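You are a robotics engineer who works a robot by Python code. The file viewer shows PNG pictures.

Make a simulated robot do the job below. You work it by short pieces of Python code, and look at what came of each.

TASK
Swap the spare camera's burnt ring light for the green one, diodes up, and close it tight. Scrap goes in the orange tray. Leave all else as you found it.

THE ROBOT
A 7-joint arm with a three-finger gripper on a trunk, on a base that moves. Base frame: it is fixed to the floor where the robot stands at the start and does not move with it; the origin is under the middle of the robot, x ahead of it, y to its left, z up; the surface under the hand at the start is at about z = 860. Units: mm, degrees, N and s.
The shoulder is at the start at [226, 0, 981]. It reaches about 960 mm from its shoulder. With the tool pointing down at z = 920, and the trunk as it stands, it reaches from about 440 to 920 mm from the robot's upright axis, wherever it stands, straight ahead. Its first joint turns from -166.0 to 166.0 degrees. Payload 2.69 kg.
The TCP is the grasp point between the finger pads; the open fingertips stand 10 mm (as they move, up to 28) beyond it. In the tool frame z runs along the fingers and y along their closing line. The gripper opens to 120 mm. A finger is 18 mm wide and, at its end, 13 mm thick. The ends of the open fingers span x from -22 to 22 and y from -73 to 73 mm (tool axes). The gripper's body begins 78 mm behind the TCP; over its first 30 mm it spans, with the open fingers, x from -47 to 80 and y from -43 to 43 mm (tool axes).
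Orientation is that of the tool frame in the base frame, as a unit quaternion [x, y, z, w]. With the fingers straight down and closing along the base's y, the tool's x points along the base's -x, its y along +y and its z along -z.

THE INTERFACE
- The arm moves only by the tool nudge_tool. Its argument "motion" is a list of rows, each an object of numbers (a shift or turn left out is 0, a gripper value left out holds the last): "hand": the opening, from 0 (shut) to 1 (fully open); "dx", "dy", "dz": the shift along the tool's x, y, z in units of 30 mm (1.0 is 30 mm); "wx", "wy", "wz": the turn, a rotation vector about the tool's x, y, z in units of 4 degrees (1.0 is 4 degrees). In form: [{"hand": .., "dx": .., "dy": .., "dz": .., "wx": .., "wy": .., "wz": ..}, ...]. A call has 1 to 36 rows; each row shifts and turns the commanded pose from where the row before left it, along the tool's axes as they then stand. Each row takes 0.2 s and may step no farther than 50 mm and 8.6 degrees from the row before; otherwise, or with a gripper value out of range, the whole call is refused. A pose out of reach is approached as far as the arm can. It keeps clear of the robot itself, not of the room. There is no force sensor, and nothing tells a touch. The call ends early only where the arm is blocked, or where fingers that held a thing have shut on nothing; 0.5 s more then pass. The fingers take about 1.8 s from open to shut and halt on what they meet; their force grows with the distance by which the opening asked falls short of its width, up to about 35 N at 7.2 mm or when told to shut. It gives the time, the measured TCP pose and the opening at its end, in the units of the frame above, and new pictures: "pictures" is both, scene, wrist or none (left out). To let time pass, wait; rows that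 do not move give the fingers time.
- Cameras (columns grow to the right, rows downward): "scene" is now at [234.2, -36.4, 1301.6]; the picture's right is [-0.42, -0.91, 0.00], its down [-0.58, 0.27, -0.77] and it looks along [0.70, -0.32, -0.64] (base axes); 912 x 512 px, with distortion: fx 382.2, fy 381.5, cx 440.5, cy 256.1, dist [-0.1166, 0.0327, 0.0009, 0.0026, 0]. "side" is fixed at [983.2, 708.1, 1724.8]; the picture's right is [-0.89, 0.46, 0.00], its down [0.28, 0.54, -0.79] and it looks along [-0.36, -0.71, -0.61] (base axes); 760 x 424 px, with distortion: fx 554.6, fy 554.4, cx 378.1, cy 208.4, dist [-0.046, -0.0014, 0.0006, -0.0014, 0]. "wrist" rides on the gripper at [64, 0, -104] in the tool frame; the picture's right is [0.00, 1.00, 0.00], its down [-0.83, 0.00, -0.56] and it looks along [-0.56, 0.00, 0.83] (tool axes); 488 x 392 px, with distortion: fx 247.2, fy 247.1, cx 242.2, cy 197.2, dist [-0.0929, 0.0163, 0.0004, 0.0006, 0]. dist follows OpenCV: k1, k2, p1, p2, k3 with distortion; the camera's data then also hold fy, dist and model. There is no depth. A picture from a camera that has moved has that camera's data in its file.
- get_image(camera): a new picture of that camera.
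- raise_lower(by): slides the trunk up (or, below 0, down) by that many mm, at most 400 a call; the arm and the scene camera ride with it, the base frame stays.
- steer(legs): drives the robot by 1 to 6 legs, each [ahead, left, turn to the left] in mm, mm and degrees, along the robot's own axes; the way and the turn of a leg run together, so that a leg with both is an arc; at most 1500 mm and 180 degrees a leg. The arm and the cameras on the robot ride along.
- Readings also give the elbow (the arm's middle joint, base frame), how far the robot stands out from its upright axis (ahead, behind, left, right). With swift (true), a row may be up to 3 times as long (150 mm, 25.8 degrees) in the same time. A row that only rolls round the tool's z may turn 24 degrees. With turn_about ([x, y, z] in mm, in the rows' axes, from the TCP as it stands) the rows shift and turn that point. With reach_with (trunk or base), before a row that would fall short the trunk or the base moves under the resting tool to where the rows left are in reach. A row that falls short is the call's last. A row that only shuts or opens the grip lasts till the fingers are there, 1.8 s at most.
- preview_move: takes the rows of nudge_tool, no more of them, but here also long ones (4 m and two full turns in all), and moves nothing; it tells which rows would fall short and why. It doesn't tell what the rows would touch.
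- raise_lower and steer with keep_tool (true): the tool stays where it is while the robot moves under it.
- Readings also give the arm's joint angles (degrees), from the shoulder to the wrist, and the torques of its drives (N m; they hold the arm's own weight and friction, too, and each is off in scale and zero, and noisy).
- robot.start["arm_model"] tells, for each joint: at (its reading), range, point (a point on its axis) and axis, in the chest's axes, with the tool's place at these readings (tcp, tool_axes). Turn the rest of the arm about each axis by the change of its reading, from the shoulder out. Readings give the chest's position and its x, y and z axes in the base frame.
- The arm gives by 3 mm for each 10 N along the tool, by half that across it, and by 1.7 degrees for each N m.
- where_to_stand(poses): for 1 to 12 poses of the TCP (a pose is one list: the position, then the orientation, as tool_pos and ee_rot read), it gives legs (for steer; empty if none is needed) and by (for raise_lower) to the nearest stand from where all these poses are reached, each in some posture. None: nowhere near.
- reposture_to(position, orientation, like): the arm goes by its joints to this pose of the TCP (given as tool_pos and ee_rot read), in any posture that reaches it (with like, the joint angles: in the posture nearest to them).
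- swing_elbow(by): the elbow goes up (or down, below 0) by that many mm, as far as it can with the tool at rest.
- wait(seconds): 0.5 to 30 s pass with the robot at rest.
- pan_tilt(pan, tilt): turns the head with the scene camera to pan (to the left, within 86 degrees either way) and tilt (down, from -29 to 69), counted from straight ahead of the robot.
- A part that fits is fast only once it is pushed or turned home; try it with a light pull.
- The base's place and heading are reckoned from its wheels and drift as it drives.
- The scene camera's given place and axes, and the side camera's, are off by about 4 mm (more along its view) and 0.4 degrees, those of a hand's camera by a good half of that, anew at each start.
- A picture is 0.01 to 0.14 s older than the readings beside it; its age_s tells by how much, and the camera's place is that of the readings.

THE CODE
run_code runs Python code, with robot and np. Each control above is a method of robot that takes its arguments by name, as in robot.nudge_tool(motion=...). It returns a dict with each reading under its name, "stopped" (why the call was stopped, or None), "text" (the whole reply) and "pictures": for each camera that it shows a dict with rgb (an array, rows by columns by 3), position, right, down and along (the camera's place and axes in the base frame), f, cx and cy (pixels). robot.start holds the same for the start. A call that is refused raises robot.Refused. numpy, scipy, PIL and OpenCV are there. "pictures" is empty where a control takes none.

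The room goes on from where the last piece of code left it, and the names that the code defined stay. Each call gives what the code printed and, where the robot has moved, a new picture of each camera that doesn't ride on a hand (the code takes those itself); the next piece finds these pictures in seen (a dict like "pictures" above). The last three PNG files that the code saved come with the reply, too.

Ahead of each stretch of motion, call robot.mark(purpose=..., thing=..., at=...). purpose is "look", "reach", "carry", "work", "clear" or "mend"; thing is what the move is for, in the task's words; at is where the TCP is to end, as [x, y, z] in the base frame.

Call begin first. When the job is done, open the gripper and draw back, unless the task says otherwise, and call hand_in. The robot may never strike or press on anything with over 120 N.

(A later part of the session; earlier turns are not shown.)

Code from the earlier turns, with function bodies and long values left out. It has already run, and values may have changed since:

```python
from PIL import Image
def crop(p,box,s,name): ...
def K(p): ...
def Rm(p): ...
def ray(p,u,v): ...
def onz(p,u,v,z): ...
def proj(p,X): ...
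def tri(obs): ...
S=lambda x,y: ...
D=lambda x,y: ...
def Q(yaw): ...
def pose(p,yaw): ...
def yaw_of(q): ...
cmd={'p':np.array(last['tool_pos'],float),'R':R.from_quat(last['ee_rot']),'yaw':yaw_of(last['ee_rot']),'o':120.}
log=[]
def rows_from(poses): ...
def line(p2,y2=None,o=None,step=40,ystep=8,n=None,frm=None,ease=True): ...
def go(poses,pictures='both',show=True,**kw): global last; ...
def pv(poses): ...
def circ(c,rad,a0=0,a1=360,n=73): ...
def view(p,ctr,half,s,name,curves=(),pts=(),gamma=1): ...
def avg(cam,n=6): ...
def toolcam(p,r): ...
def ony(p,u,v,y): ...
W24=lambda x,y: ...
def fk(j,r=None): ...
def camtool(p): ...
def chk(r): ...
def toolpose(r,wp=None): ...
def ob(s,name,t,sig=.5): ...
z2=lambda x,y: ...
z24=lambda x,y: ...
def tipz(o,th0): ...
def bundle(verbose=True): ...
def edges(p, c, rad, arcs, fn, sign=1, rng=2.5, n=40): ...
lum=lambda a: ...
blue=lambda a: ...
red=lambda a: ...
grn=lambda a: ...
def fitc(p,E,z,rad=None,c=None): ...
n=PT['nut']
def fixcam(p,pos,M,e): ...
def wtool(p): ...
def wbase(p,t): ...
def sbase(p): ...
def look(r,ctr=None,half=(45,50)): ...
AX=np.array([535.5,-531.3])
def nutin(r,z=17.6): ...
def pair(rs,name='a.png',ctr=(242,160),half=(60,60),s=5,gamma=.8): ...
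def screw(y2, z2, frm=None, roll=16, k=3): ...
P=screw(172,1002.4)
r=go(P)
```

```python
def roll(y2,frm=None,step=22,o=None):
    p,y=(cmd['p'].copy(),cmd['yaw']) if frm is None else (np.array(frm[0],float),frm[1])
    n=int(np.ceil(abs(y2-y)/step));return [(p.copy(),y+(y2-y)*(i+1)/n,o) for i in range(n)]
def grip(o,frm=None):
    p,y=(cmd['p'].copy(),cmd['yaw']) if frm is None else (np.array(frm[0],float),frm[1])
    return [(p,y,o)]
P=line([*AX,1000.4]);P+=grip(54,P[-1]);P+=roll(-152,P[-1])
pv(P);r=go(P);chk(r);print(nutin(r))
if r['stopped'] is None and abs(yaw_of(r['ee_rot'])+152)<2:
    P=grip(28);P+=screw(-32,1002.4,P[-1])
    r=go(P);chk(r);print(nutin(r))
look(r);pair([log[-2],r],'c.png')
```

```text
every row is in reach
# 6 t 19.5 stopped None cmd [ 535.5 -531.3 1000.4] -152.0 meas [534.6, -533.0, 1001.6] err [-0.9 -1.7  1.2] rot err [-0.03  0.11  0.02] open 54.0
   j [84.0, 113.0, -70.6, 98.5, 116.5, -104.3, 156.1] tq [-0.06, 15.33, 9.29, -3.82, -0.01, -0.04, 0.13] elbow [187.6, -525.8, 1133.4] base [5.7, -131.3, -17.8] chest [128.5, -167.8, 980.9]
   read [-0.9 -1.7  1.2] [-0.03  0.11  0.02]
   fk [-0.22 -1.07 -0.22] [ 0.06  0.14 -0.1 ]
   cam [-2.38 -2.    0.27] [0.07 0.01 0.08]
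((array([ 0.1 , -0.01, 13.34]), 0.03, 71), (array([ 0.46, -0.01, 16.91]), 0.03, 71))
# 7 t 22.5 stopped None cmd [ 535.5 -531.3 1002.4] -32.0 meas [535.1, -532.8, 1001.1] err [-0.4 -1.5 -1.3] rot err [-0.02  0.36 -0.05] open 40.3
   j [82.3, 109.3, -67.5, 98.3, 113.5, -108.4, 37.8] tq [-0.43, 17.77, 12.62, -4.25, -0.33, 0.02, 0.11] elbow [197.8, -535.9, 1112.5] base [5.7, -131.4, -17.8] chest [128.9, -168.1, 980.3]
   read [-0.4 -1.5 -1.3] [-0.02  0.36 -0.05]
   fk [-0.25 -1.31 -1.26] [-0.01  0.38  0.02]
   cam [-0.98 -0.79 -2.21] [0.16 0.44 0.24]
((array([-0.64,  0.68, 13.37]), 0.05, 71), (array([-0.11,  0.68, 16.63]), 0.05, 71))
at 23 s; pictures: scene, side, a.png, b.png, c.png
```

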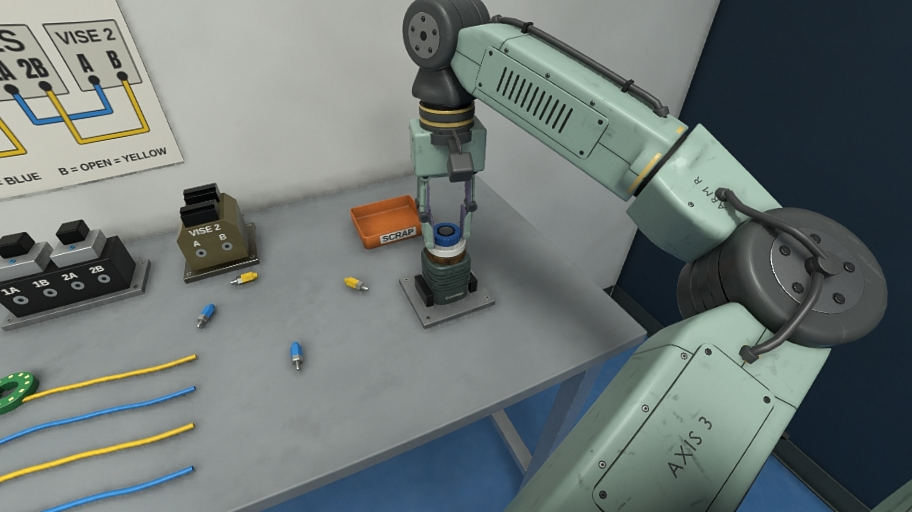

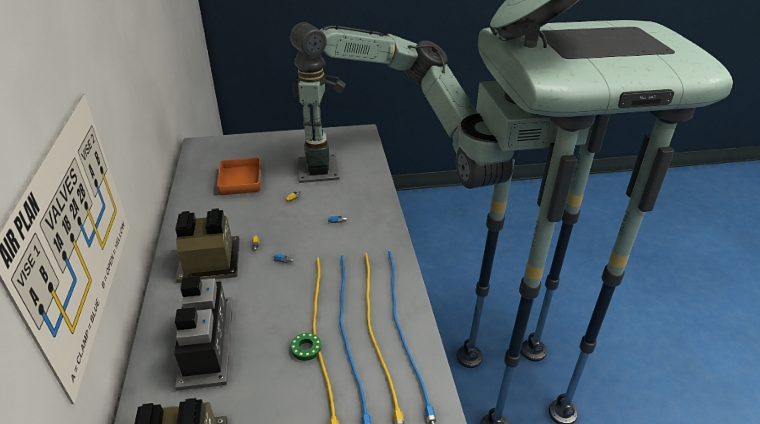

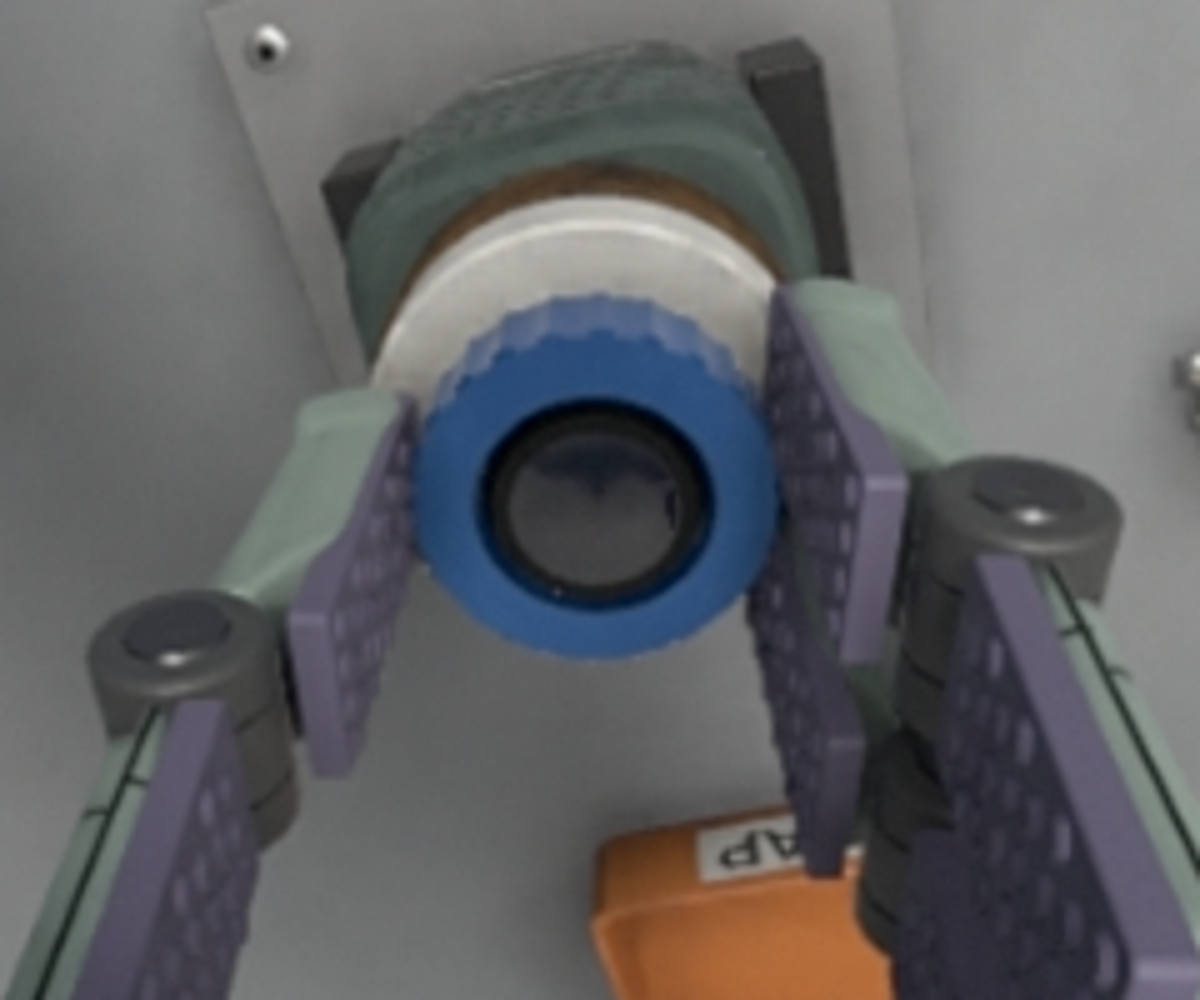

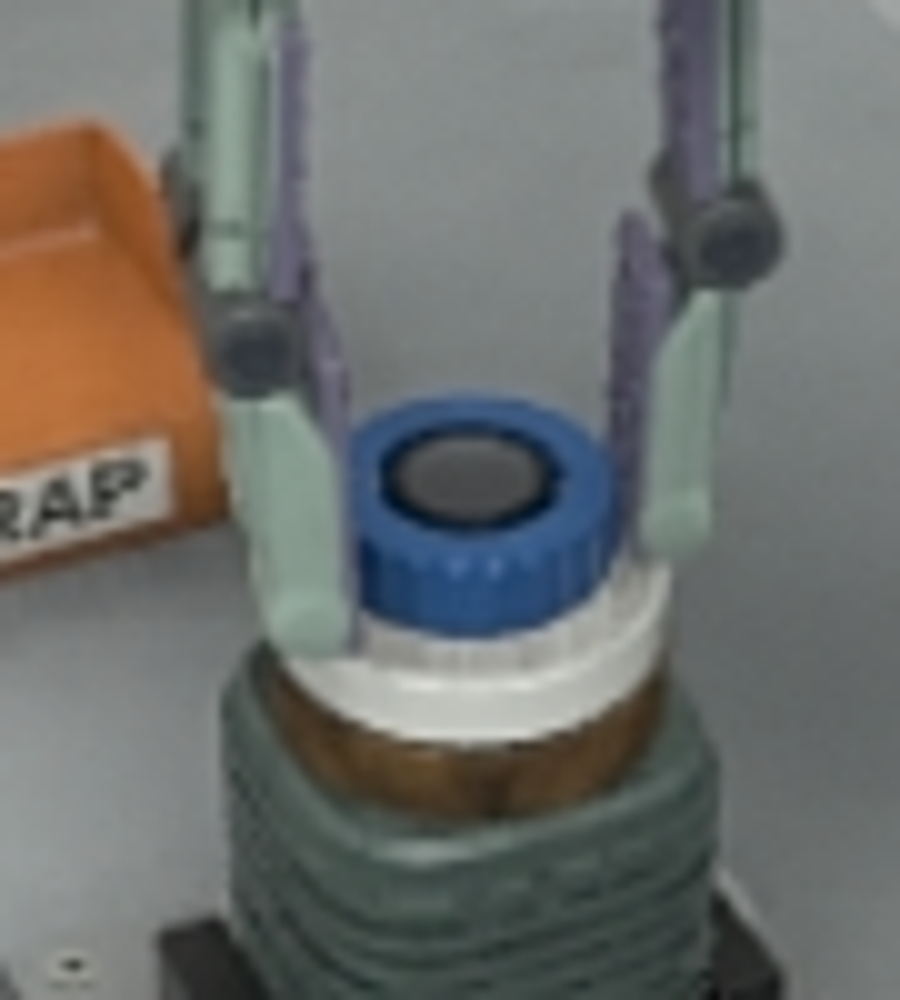

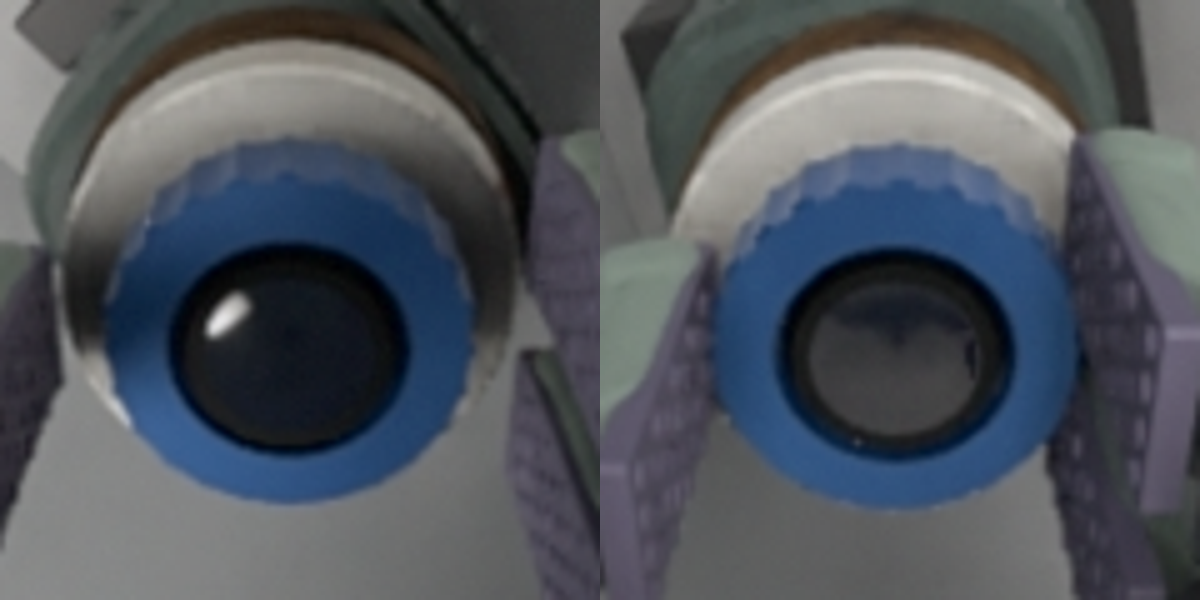

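```python
for y in (70,172):
    r=go(screw(y,cmd['p'][2]+1.5*(y-cmd['yaw'])/360));chk(r)
    tq=r['joint torques']
    if r['stopped'] or tq[1]+tq[2]<26.3: break
print(nutin(r));look(r);pair([log[7],r],'c.png')
```

```text
# 8 t 24.5 stopped None cmd [ 535.5  -531.3  1002.82] 70.0 meas [535.9, -533.7, 1001.1] err [ 0.4  -2.4  -1.72] rot err [-0.07  0.09 -0.11] open 40.3
   j [81.9, 108.4, -66.6, 98.2, 112.6, -109.2, -63.7] tq [-0.4, 17.14, 11.35, -3.25, 0.5, -0.37, 0.02] elbow [195.2, -537.5, 1106.9] base [5.7, -131.3, -17.8] chest [128.4, -168.1, 979.8]
   read [ 0.4  -2.4  -1.72] [-0.07  0.09 -0.11]
   fk [ 0.09 -2.06 -0.94] [-0.16  0.06 -0.16]
   cam [-1.39 -2.12  0.03] [-0.34  0.22  0.17]
# 9 t 26.5 stopped None cmd [ 535.5  -531.3  1003.25] 172.0 meas [535.7, -531.6, 1002.6] err [ 0.2  -0.3  -0.65] rot err [-0.12 -0.11 -0.15] open 40.3
   j [81.5, 107.4, -65.7, 98.5, 112.0, -110.0, -165.0] tq [2.0, 17.19, 10.99, -3.43, -0.1, -1.01, -0.04] elbow [200.0, -539.6, 1099.2] base [5.7, -131.4, -17.8] chest [128.5, -168.0, 980.1]
   read [ 0.2  -0.3  -0.65] [-0.12 -0.11 -0.15]
   fk [ 0.51  0.02 -1.07] [-0.09 -0.11 -0.13]
   cam [-0.79  0.45 -2.64] [-0.14 -0.33  0.09]
((array([-0.7 ,  0.73, 13.27]), 0.04, 71), (array([-0.63,  0.73, 17.47]), 0.04, 71))
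at 27 s; pictures: scene, side, a.png, b.png, c.png
```

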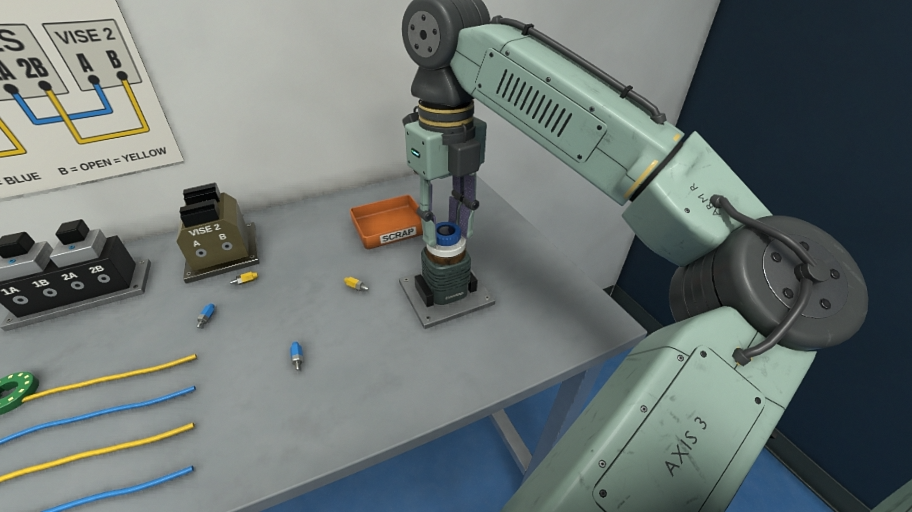

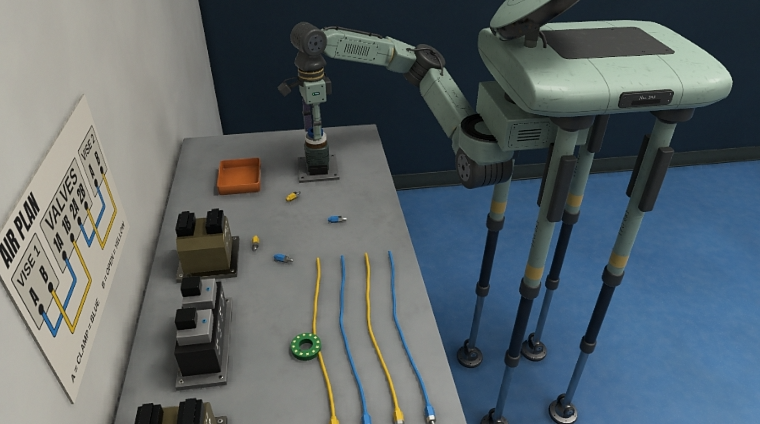

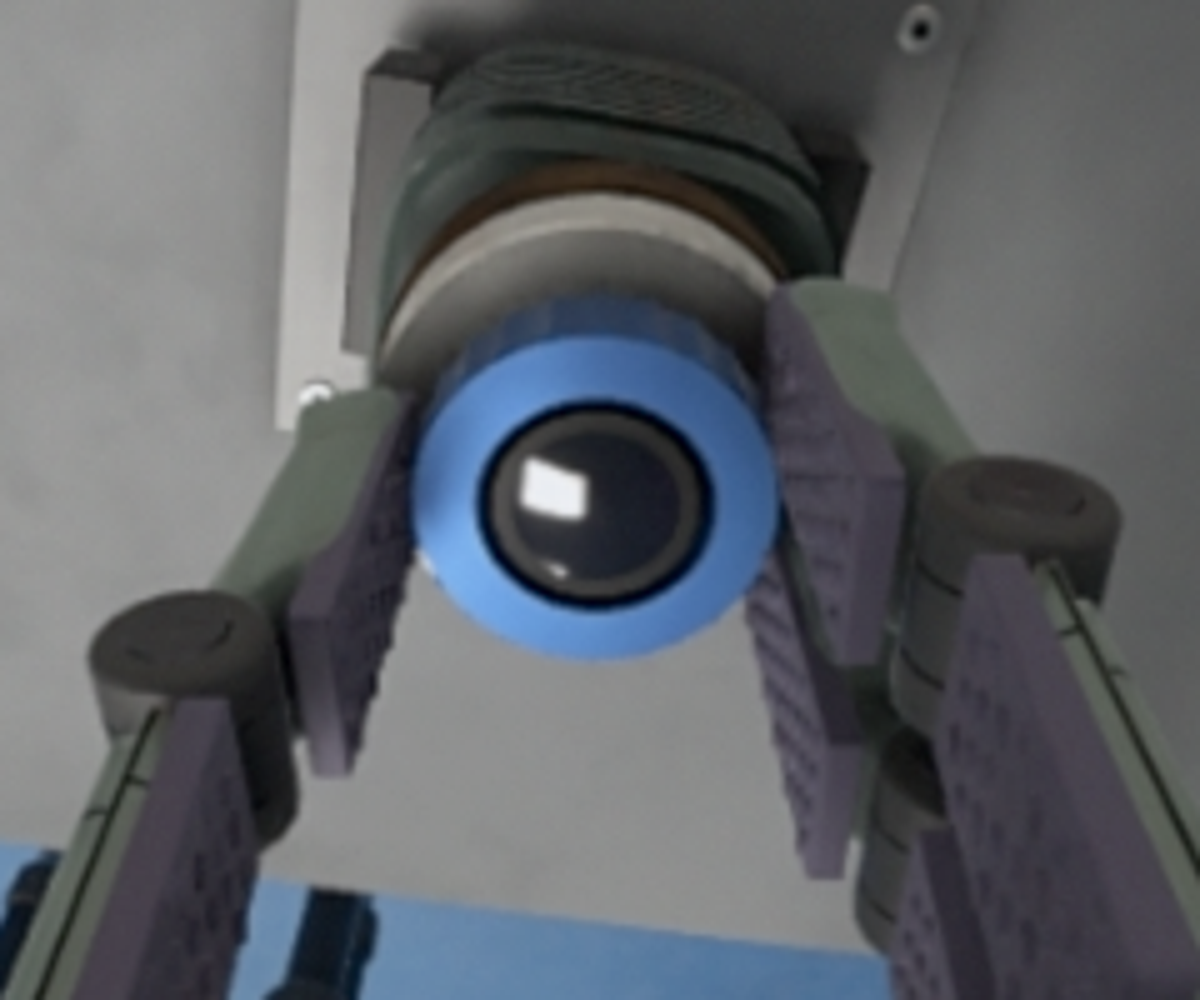

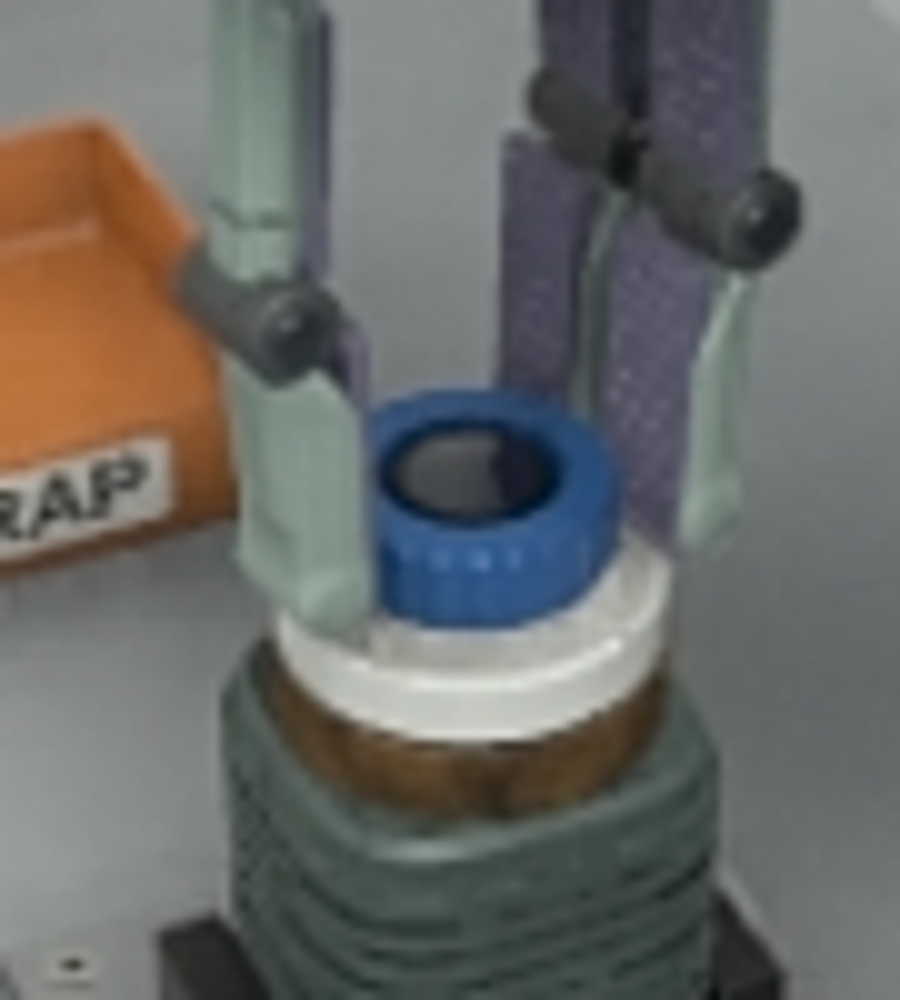

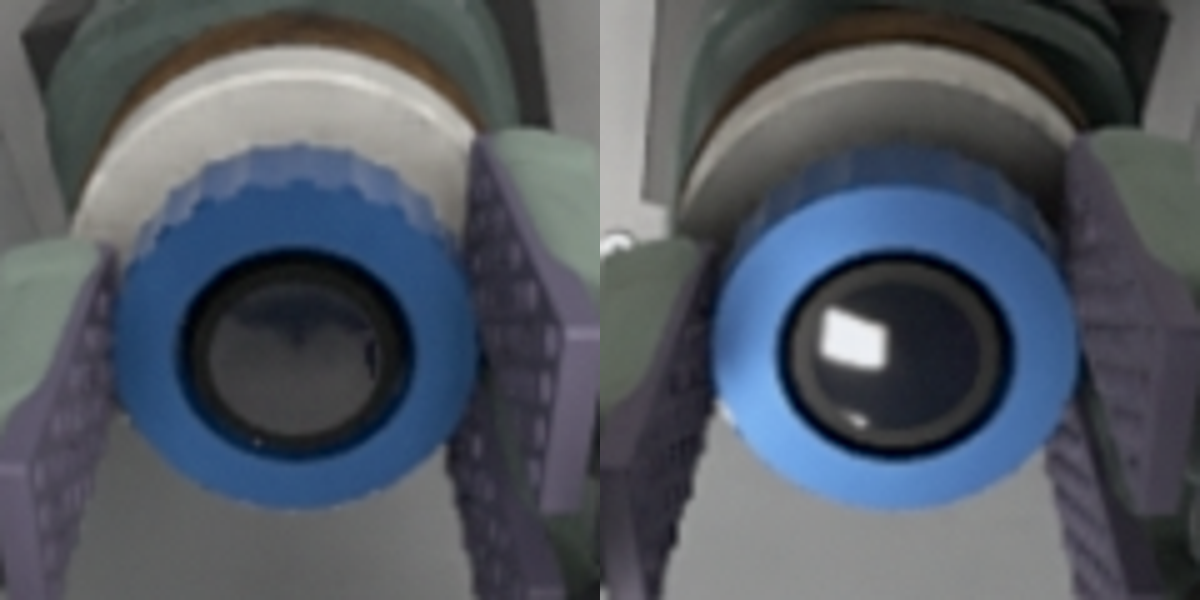

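```python
P=line([*AX,1001.8]);P+=grip(54,P[-1]);P+=roll(-152,P[-1])
r=go(P);chk(r);print(nutin(r))
if r['stopped'] is None and abs(yaw_of(r['ee_rot'])+152)<2:
    P=grip(28);P+=screw(-92,1003.8,P[-1])
    r=go(P);chk(r)
    for y in (-32,28,100,172):
        tq=r['joint torques']
        if r['stopped'] or tq[1]+tq[2]<26.5: break
        r=go(screw(y,cmd['p'][2]+1.5*(y-cmd['yaw'])/360));chk(r)
print(nutin(r));look(r);pair([log[-2],r],'c.png')
```

```text
# 10 t 30.8 stopped None cmd [ 535.5 -531.3 1001.8] -152.0 meas [535.4, -532.5, 1002.7] err [-0.1 -1.2  0.9] rot err [-0.03  0.11 -0.46] open 53.9
   j [83.6, 112.8, -70.1, 98.1, 116.3, -104.9, 156.6] tq [0.13, 15.29, 9.27, -3.58, 0.03, -0.02, 0.12] elbow [190.0, -526.4, 1129.2] base [5.7, -131.3, -17.8] chest [128.0, -167.8, 980.3]
   read [-0.1 -1.2  0.9] [-0.03  0.11 -0.46]
   fk [ 0.51 -0.7   0.88] [ 0.03  0.06 -0.4 ]
   cam [-0.1  -0.92  0.25] [ 0.17 -0.07 -0.22]
((array([ 0.21, -0.41, 13.26]), 0.05, 71), (array([ 0.2 , -0.41, 17.62]), 0.05, 71))
# 11 t 33.2 stopped None cmd [ 535.5 -531.3 1003.8] -92.0 meas [535.0, -532.2, 1002.8] err [-0.5 -0.9 -1. ] rot err [-0.16  0.16 -0.43] open 40.2
   j [82.8, 110.5, -68.1, 98.3, 114.4, -107.2, 97.8] tq [-0.42, 17.23, 11.3, -4.16, 0.15, -0.43, 0.0] elbow [193.2, -532.3, 1117.3] base [5.7, -131.4, -17.8] chest [128.3, -168.0, 980.1]
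   read [-0.5 -0.9 -1. ] [-0.16  0.16 -0.43]
   fk [-0.09 -0.63 -0.73] [-0.12  0.04 -0.41]
   cam [-0.74 -0.36 -2.24] [-0.05  0.05 -0.11]
# 12 t 34.7 stopped None cmd [ 535.5  -531.3  1004.05] -32.0 meas [535.6, -533.0, 1003.5] err [ 0.1  -1.7  -0.55] rot err [-0.11  0.03 -0.16] open 39.0
   j [81.9, 108.5, -66.4, 98.1, 112.8, -109.4, 38.5] tq [0.74, 16.69, 11.71, -2.9, 0.4, -0.4, -0.03] elbow [197.7, -537.7, 1107.4] base [5.7, -131.4, -17.8] chest [128.4, -168.1, 979.6]
   read [ 0.1  -1.7  -0.55] [-0.11  0.03 -0.16]
   fk [-0.46 -1.47 -0.4 ] [-0.1   0.07 -0.33]
   cam [ 0.91 -0.91 -2.52] [-0.02  0.08  0.14]
# 13 t 36.1 stopped None cmd [ 535.5 -531.3 1004.3] 28.0 meas [535.5, -532.7, 1003.7] err [ 0.  -1.4 -0.6] rot err [ 0.06 -0.22 -0.12] open 39.0
   j [82.7, 109.9, -67.5, 98.3, 114.1, -107.6, -22.2] tq [1.58, 16.79, 11.1, -3.82, -0.07, -1.06, 0.01] elbow [193.3, -537.7, 1116.0] base [5.7, -131.3, -17.8] chest [128.5, -168.1, 980.2]
   read [ 0.  -1.4 -0.6] [ 0.06 -0.22 -0.12]
   fk [ 0.11 -0.59 -0.49] [ 0.05 -0.24 -0.2 ]
   cam [-1.38  0.15 -0.64] [-0.04 -0.08  0.07]
# 14 t 37.8 stopped None cmd [ 535.5 -531.3 1004.6] 100.0 meas [535.2, -532.6, 1004.0] err [-0.3 -1.3 -0.6] rot err [-0.   -0.   -0.02] open 39.0
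   j [82.5, 109.7, -67.4, 98.2, 113.9, -108.0, -94.4] tq [-0.49, 17.18, 11.6, -4.25, -0.19, -0.17, 0.03] elbow [195.3, -531.5, 1113.8] base [5.7, -131.3, -17.8] chest [128.2, -168.0, 980.2]
   read [-0.3 -1.3 -0.6] [-0.   -0.   -0.02]
   fk [-0.45 -0.71 -0.77] [ 0.03 -0.04  0.08]
   cam [-0.95 -0.37 -0.13] [-0.02 -0.06  0.32]
# 15 t 39.8 stopped None cmd [ 535.5 -531.3 1004.9] 172.0 meas [534.6, -532.1, 1005.1] err [-0.9 -0.8  0.2] rot err [ 0.01  0.11 -0.26] open 39.0
   j [81.1, 106.9, -65.2, 98.0, 111.7, -111.0, -164.9] tq [-1.15, 18.19, 11.7, -3.51, 0.09, 0.5, 0.16] elbow [203.5, -538.0, 1100.3] base [5.7, -131.3, -17.8] chest [128.2, -168.4, 980.3]
   read [-0.9 -0.8  0.2] [ 0.01  0.11 -0.26]
   fk [-0.52 -1.46 -0.76] [ 0.11  0.1  -0.23]
   cam [-1.35 -0.31 -1.12] [-0.01 -0.02  0.01]
((array([ 0.62, -0.05, 13.18]), 0.03, 71), (array([ 0.21, -0.06, 18.37]), 0.03, 71))
at 40 s; pictures: scene, side, a.png, b.png, c.png
```

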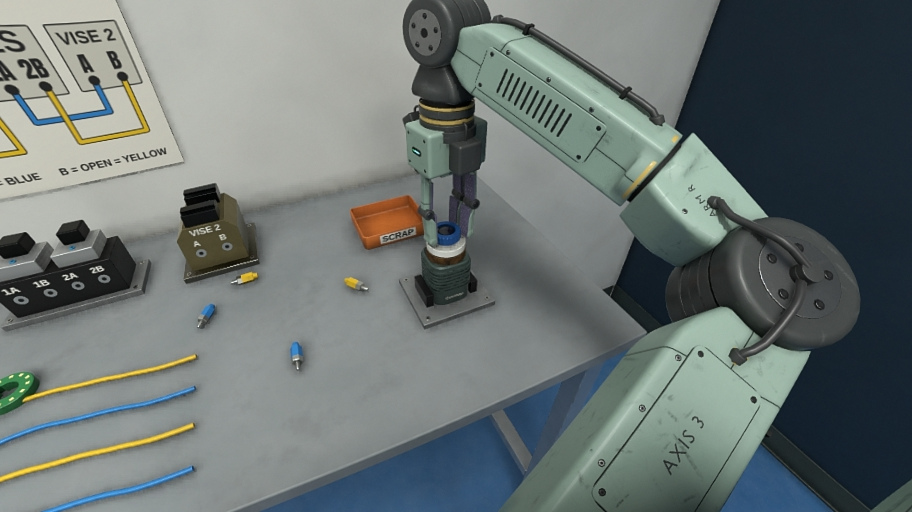

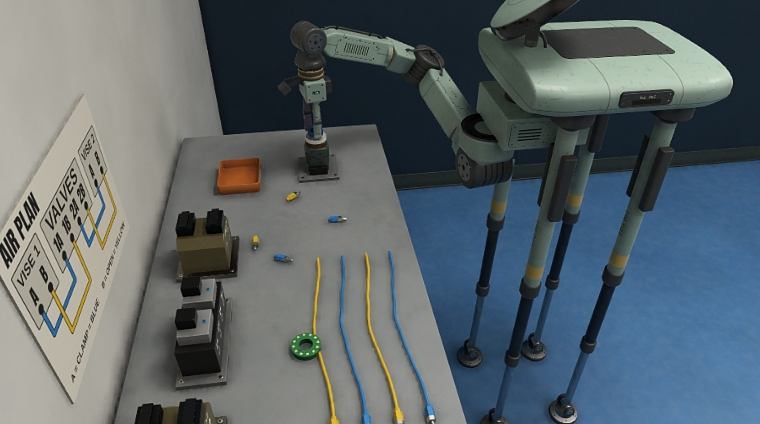

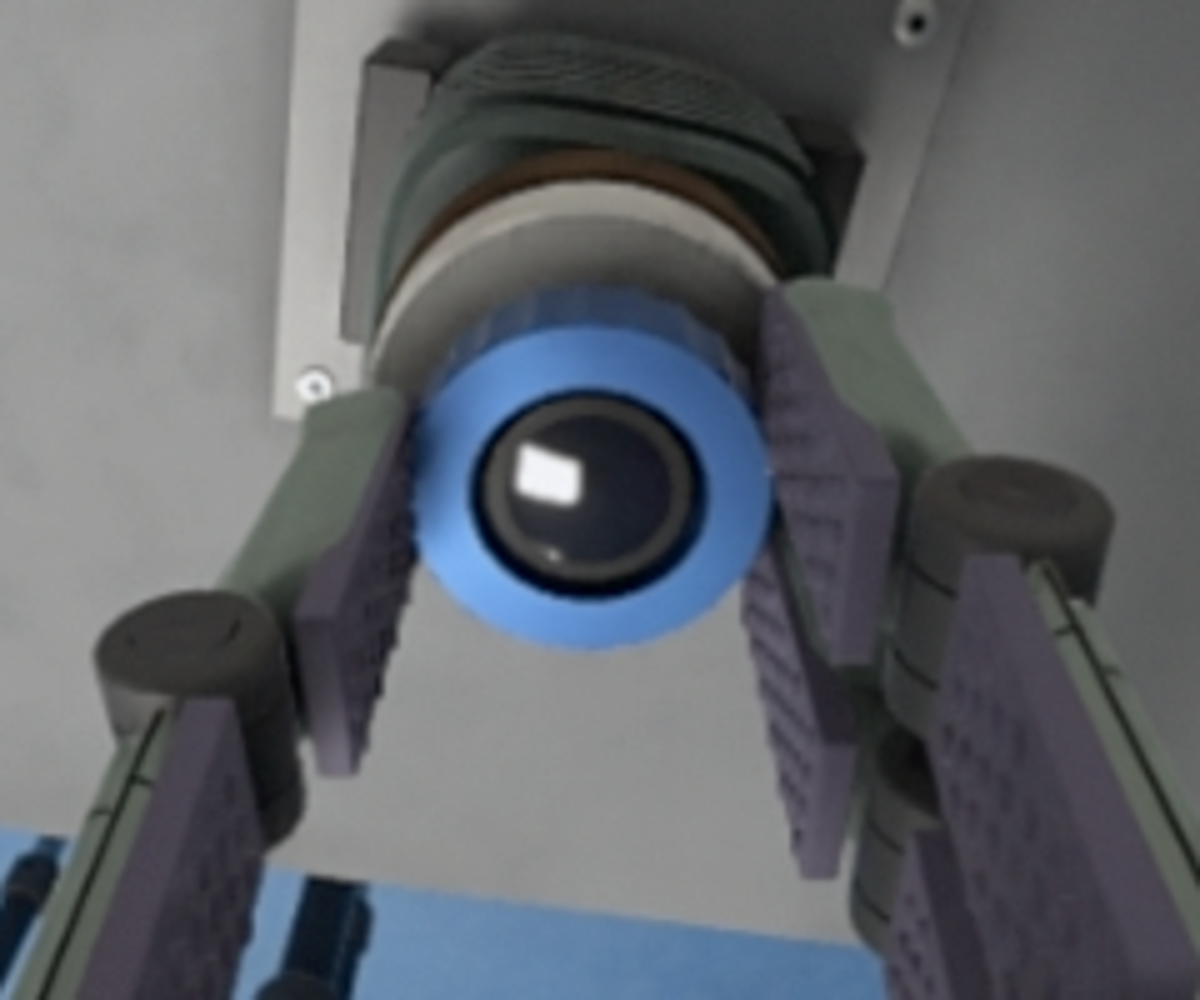

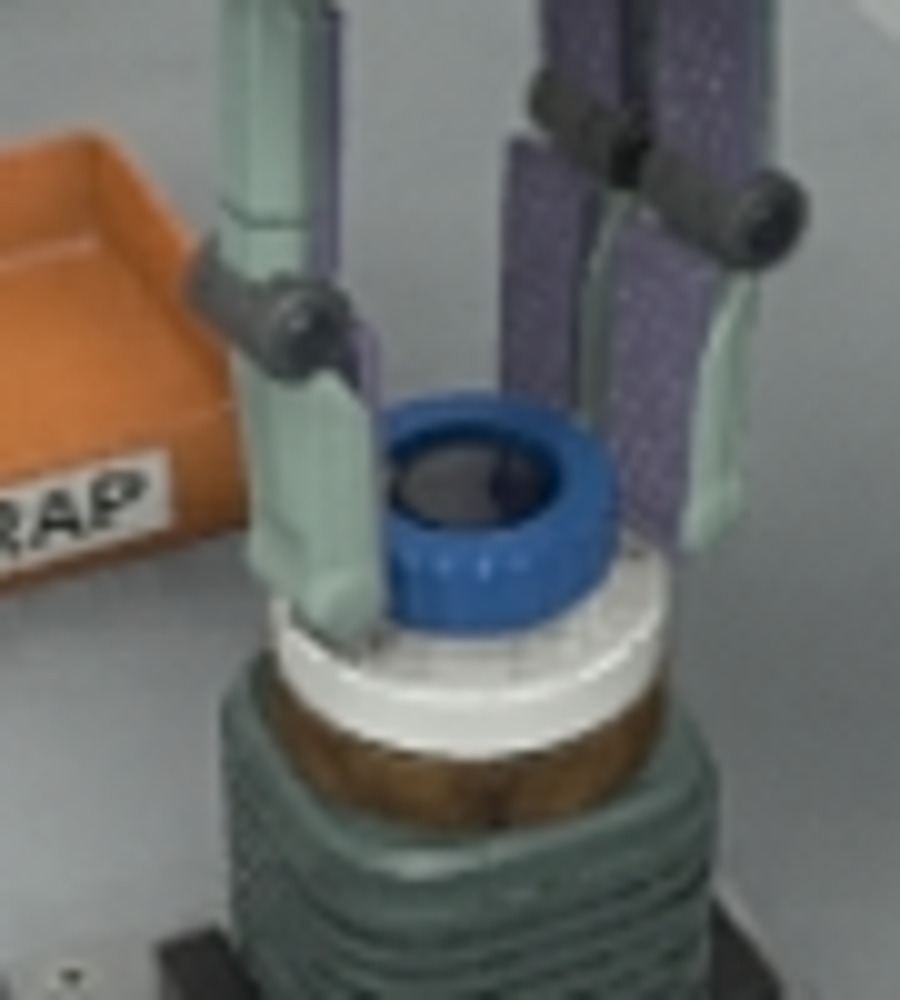

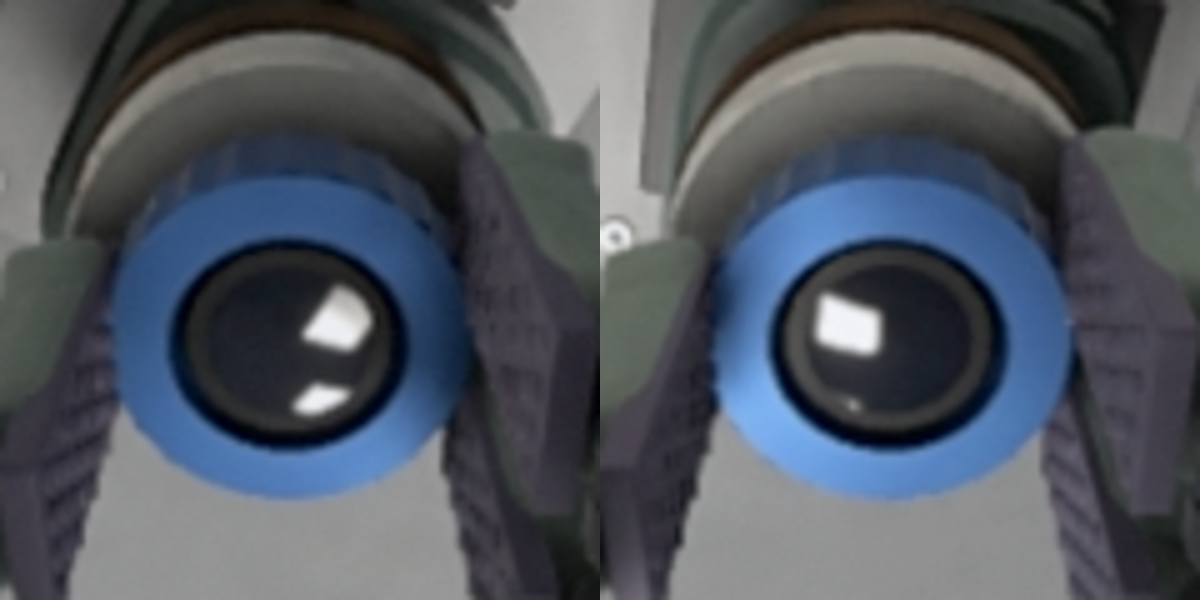

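```python
pair(log[11:14],'a.png',half=(42,42),ctr=(240,165),s=6,gamma=.6)
pair([log[9],log[14],log[15]],'b.png',half=(42,42),ctr=(240,165),s=6,gamma=.6)
for i in range(11,16): print(i,nutin(log[i])[0])
for i in (5,7,9,12,15):
    p=sbase(log[i]['pictures']['scene']);b=137
    a=fitc(p,edges(p,n+[0,0,2],20.6,[(b+150,b+210)],blue,-1),982,20.6,n[:2])[0][2]
    a2=fitc(p,edges(p,n-[0,0,11],20.6,[(b-25,b+35)],red),969,20.6,n[:2])[0][2]
    w_=fitc(p,edges(p,n-[0,0,23],28,[(b-50,b+50)],lum,-1),959,28,n[:2])[0][2]
    print(i,a-w_,a2-w_,w_)
```

```text
11 (array([-0.12, -0.02, 13.3 ]), 0.04, 71)
12 (array([ 0.54, -0.07, 13.24]), 0.04, 71)
13 (array([ 0.57, -0.08, 13.21]), 0.05, 71)
14 (array([ 0.61, -0.06, 13.19]), 0.03, 71)
15 (array([ 0.62, -0.05, 13.18]), 0.03, 71)
5 26.84321285102851 12.349884155166023 958.3146712827938
7 27.355193193139712 12.65381540764281 958.323961561365
9 27.915713637611816 13.701642004939913 958.5019209815628
12 28.94004648415182 14.327544657288627 958.4085770971931
15 29.65879356024311 15.216728600483862 958.0055290766682
at 40 s; pictures: a.png, b.png
```

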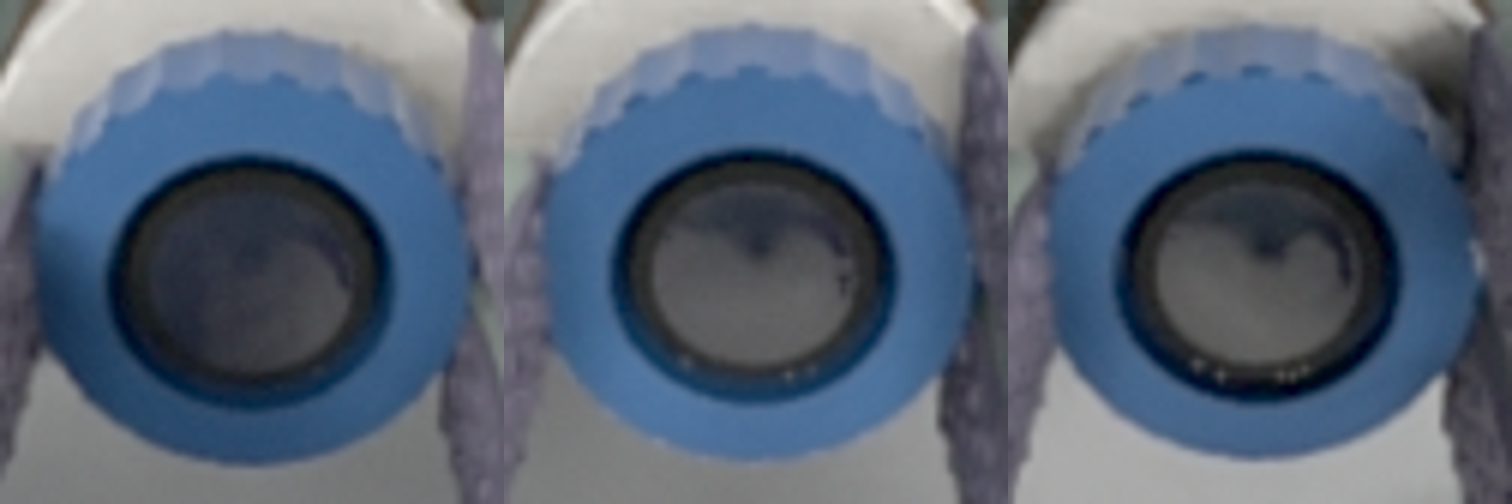

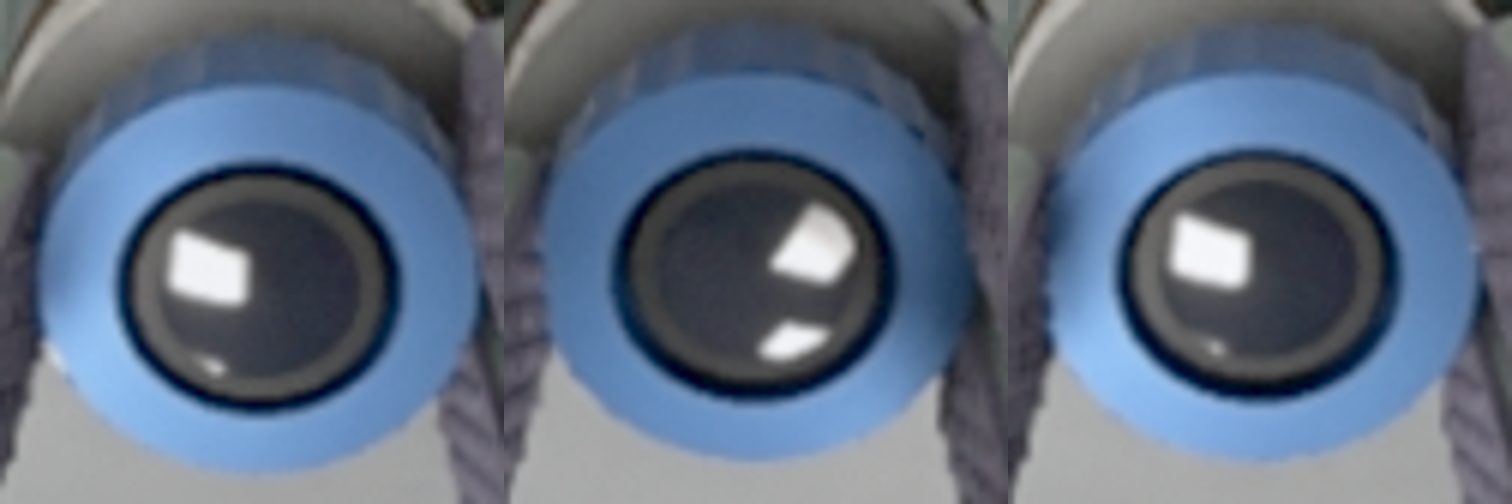

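```python
r=go(line([*AX,1008],n=2));chk(r);print(nutin(r));pair([log[15],r],'c.png')
```

```text
# 16 t 40.4 stopped None cmd [ 535.5 -531.3 1008. ] 172.0 meas [534.6, -532.1, 1005.2] err [-0.9 -0.8 -2.8] rot err [ 0.13  0.22 -0.26] open 39.0
   j [81.1, 106.9, -65.1, 98.0, 111.7, -111.1, -164.8] tq [-1.37, 19.6, 14.46, -4.59, 0.04, 0.66, 0.06] elbow [201.0, -538.3, 1098.8] base [5.7, -131.3, -17.8] chest [128.4, -168.6, 980.2]
   read [-0.9 -0.8 -2.8] [ 0.13  0.22 -0.26]
   fk [-0.59 -1.56 -3.6 ] [ 0.11  0.13 -0.3 ]
   cam [-1.39 -0.38 -4.18] [ 0.05  0.01 -0.02]
((array([ 0.62, -0.06, 13.17]), 0.03, 71), (array([ 0.19, -0.07, 18.4 ]), 0.03, 71))
at 40 s; pictures: scene, side, c.png
```

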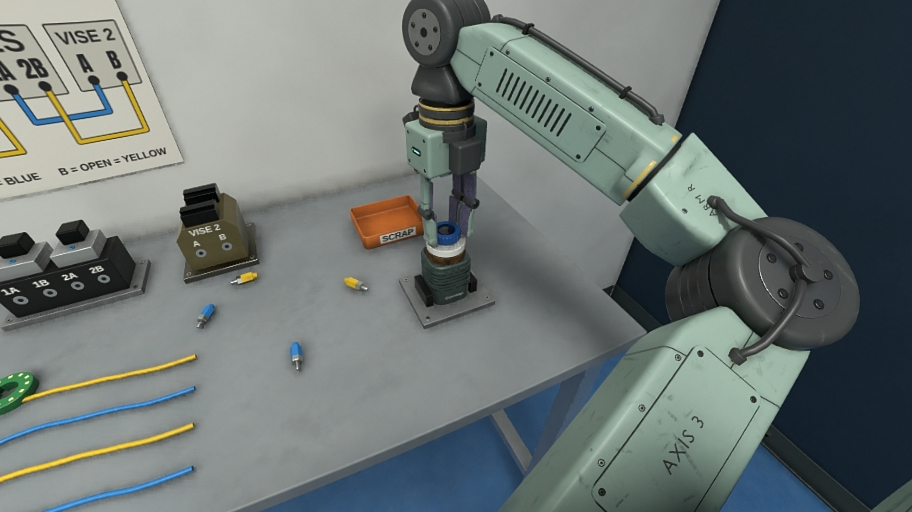

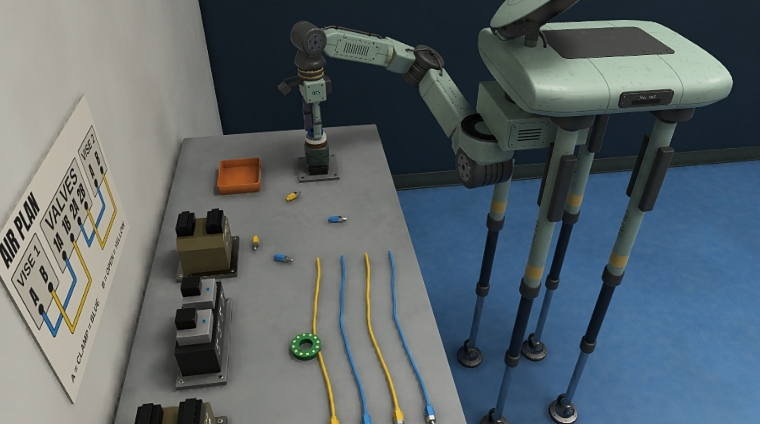

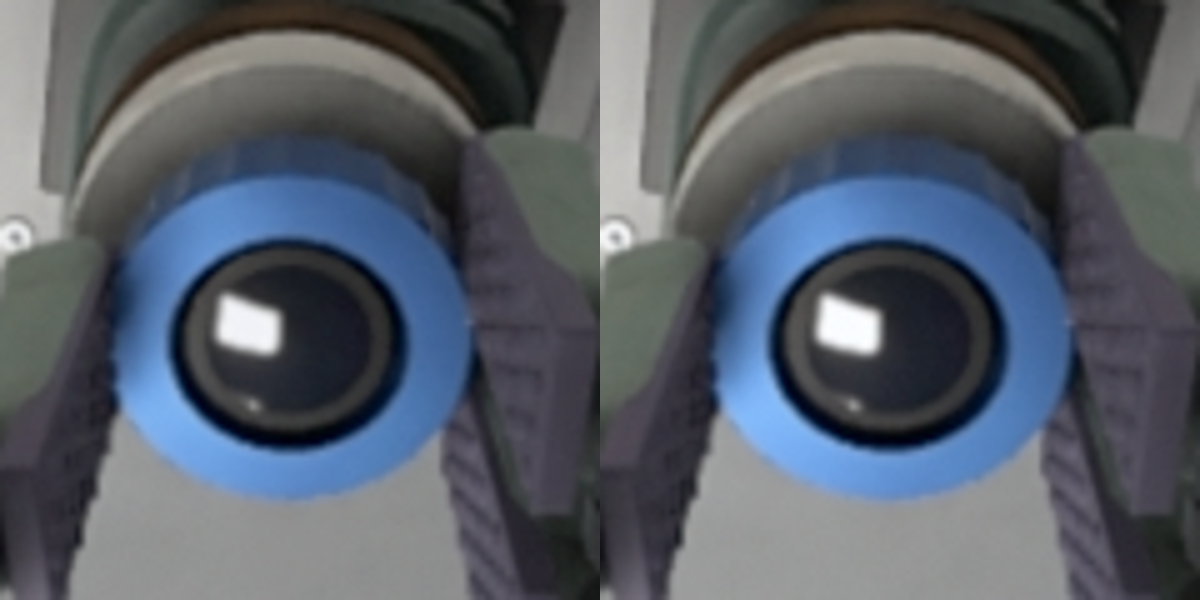

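```python
P=line([*AX,1003.1],n=1);P+=grip(54,P[-1]);P+=roll(-152,P[-1])
r=go(P);chk(r);print(nutin(r))
def zerr(r): return toolpose(r)[0][2]-r['cmd'][0][2]
if r['stopped'] is None and abs(yaw_of(r['ee_rot'])+152)<2:
    P=grip(28);P+=screw(-72,1006.2,P[-1])
    r=go(P);chk(r)
    for y in (8,90,172):
        tq=r['joint torques']
        if r['stopped'] or tq[1]+tq[2]<27.5 or zerr(r)>-.6: break
        r=go(screw(y,cmd['p'][2]+1.5*(y-cmd['yaw'])/360));chk(r)
print(nutin(r));look(r);pair([log[-2],r],'c.png')
```

```text
# 17 t 45.3 stopped None cmd [ 535.5 -531.3 1003.1] -152.0 meas [534.4, -532.0, 1003.2] err [-1.1 -0.7  0.1] rot err [-0.03  0.11  0.02] open 54.1
   j [83.8, 112.9, -70.1, 98.2, 116.4, -104.9, 156.1] tq [0.65, 15.03, 9.08, -3.2, -0.07, 0.08, 0.07] elbow [186.6, -521.5, 1133.3] base [5.7, -131.3, -17.8] chest [128.1, -168.2, 980.8]
   read [-1.1 -0.7  0.1] [-0.03  0.11  0.02]
   fk [-0.66 -1.29  0.29] [0.01 0.13 0.01]
   cam [-0.69 -0.19 -0.1 ] [0.01 0.01 0.26]
((array([ 0.28,  0.22, 13.28]), 0.04, 71), (array([ 0.4 ,  0.22, 17.38]), 0.04, 71))
# 18 t 47.8 stopped None cmd [ 535.5 -531.3 1006.2] -72.0 meas [536.5, -533.3, 1003.8] err [ 1.  -2.  -2.4] rot err [-0.21  0.29 -0.18] open 40.7
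   j [81.5, 108.2, -66.3, 98.0, 112.4, -109.9, 78.6] tq [-1.21, 18.09, 12.88, -3.13, 0.85, -0.09, 0.02] elbow [198.8, -537.6, 1105.0] base [5.7, -131.4, -17.8] chest [128.5, -168.7, 980.1]
   read [ 1.  -2.  -2.4] [-0.21  0.29 -0.18]
   fk [ 0.29 -2.06 -2.77] [-0.2   0.35 -0.22]
   cam [ 0.35 -2.1  -3.58] [-0.02  0.31  0.03]
# 19 t 49.4 stopped None cmd [ 535.5  -531.3  1006.53] 8.0 meas [535.5, -531.5, 1007.9] err [ 0.   -0.2   1.37] rot err [0.11 0.12 0.02] open 40.7
   j [82.1, 110.0, -67.2, 97.6, 114.1, -108.5, -2.5] tq [-0.36, 15.43, 9.19, -2.97, 0.11, -0.15, 0.12] elbow [199.4, -531.0, 1115.3] base [5.7, -131.3, -17.8] chest [128.0, -167.7, 980.1]
   read [ 0.   -0.2   1.37] [0.11 0.12 0.02]
   fk [0.42 0.23 1.37] [0.02 0.09 0.2 ]
   cam [ 0.24 -0.21  1.28] [0.   0.26 0.43]
((array([ 0.73, -0.04, 13.34]), 0.03, 71), (array([ 1.13, -0.03, 16.84]), 0.03, 71))
at 49 s; pictures: scene, side, a.png, b.png, c.png
```

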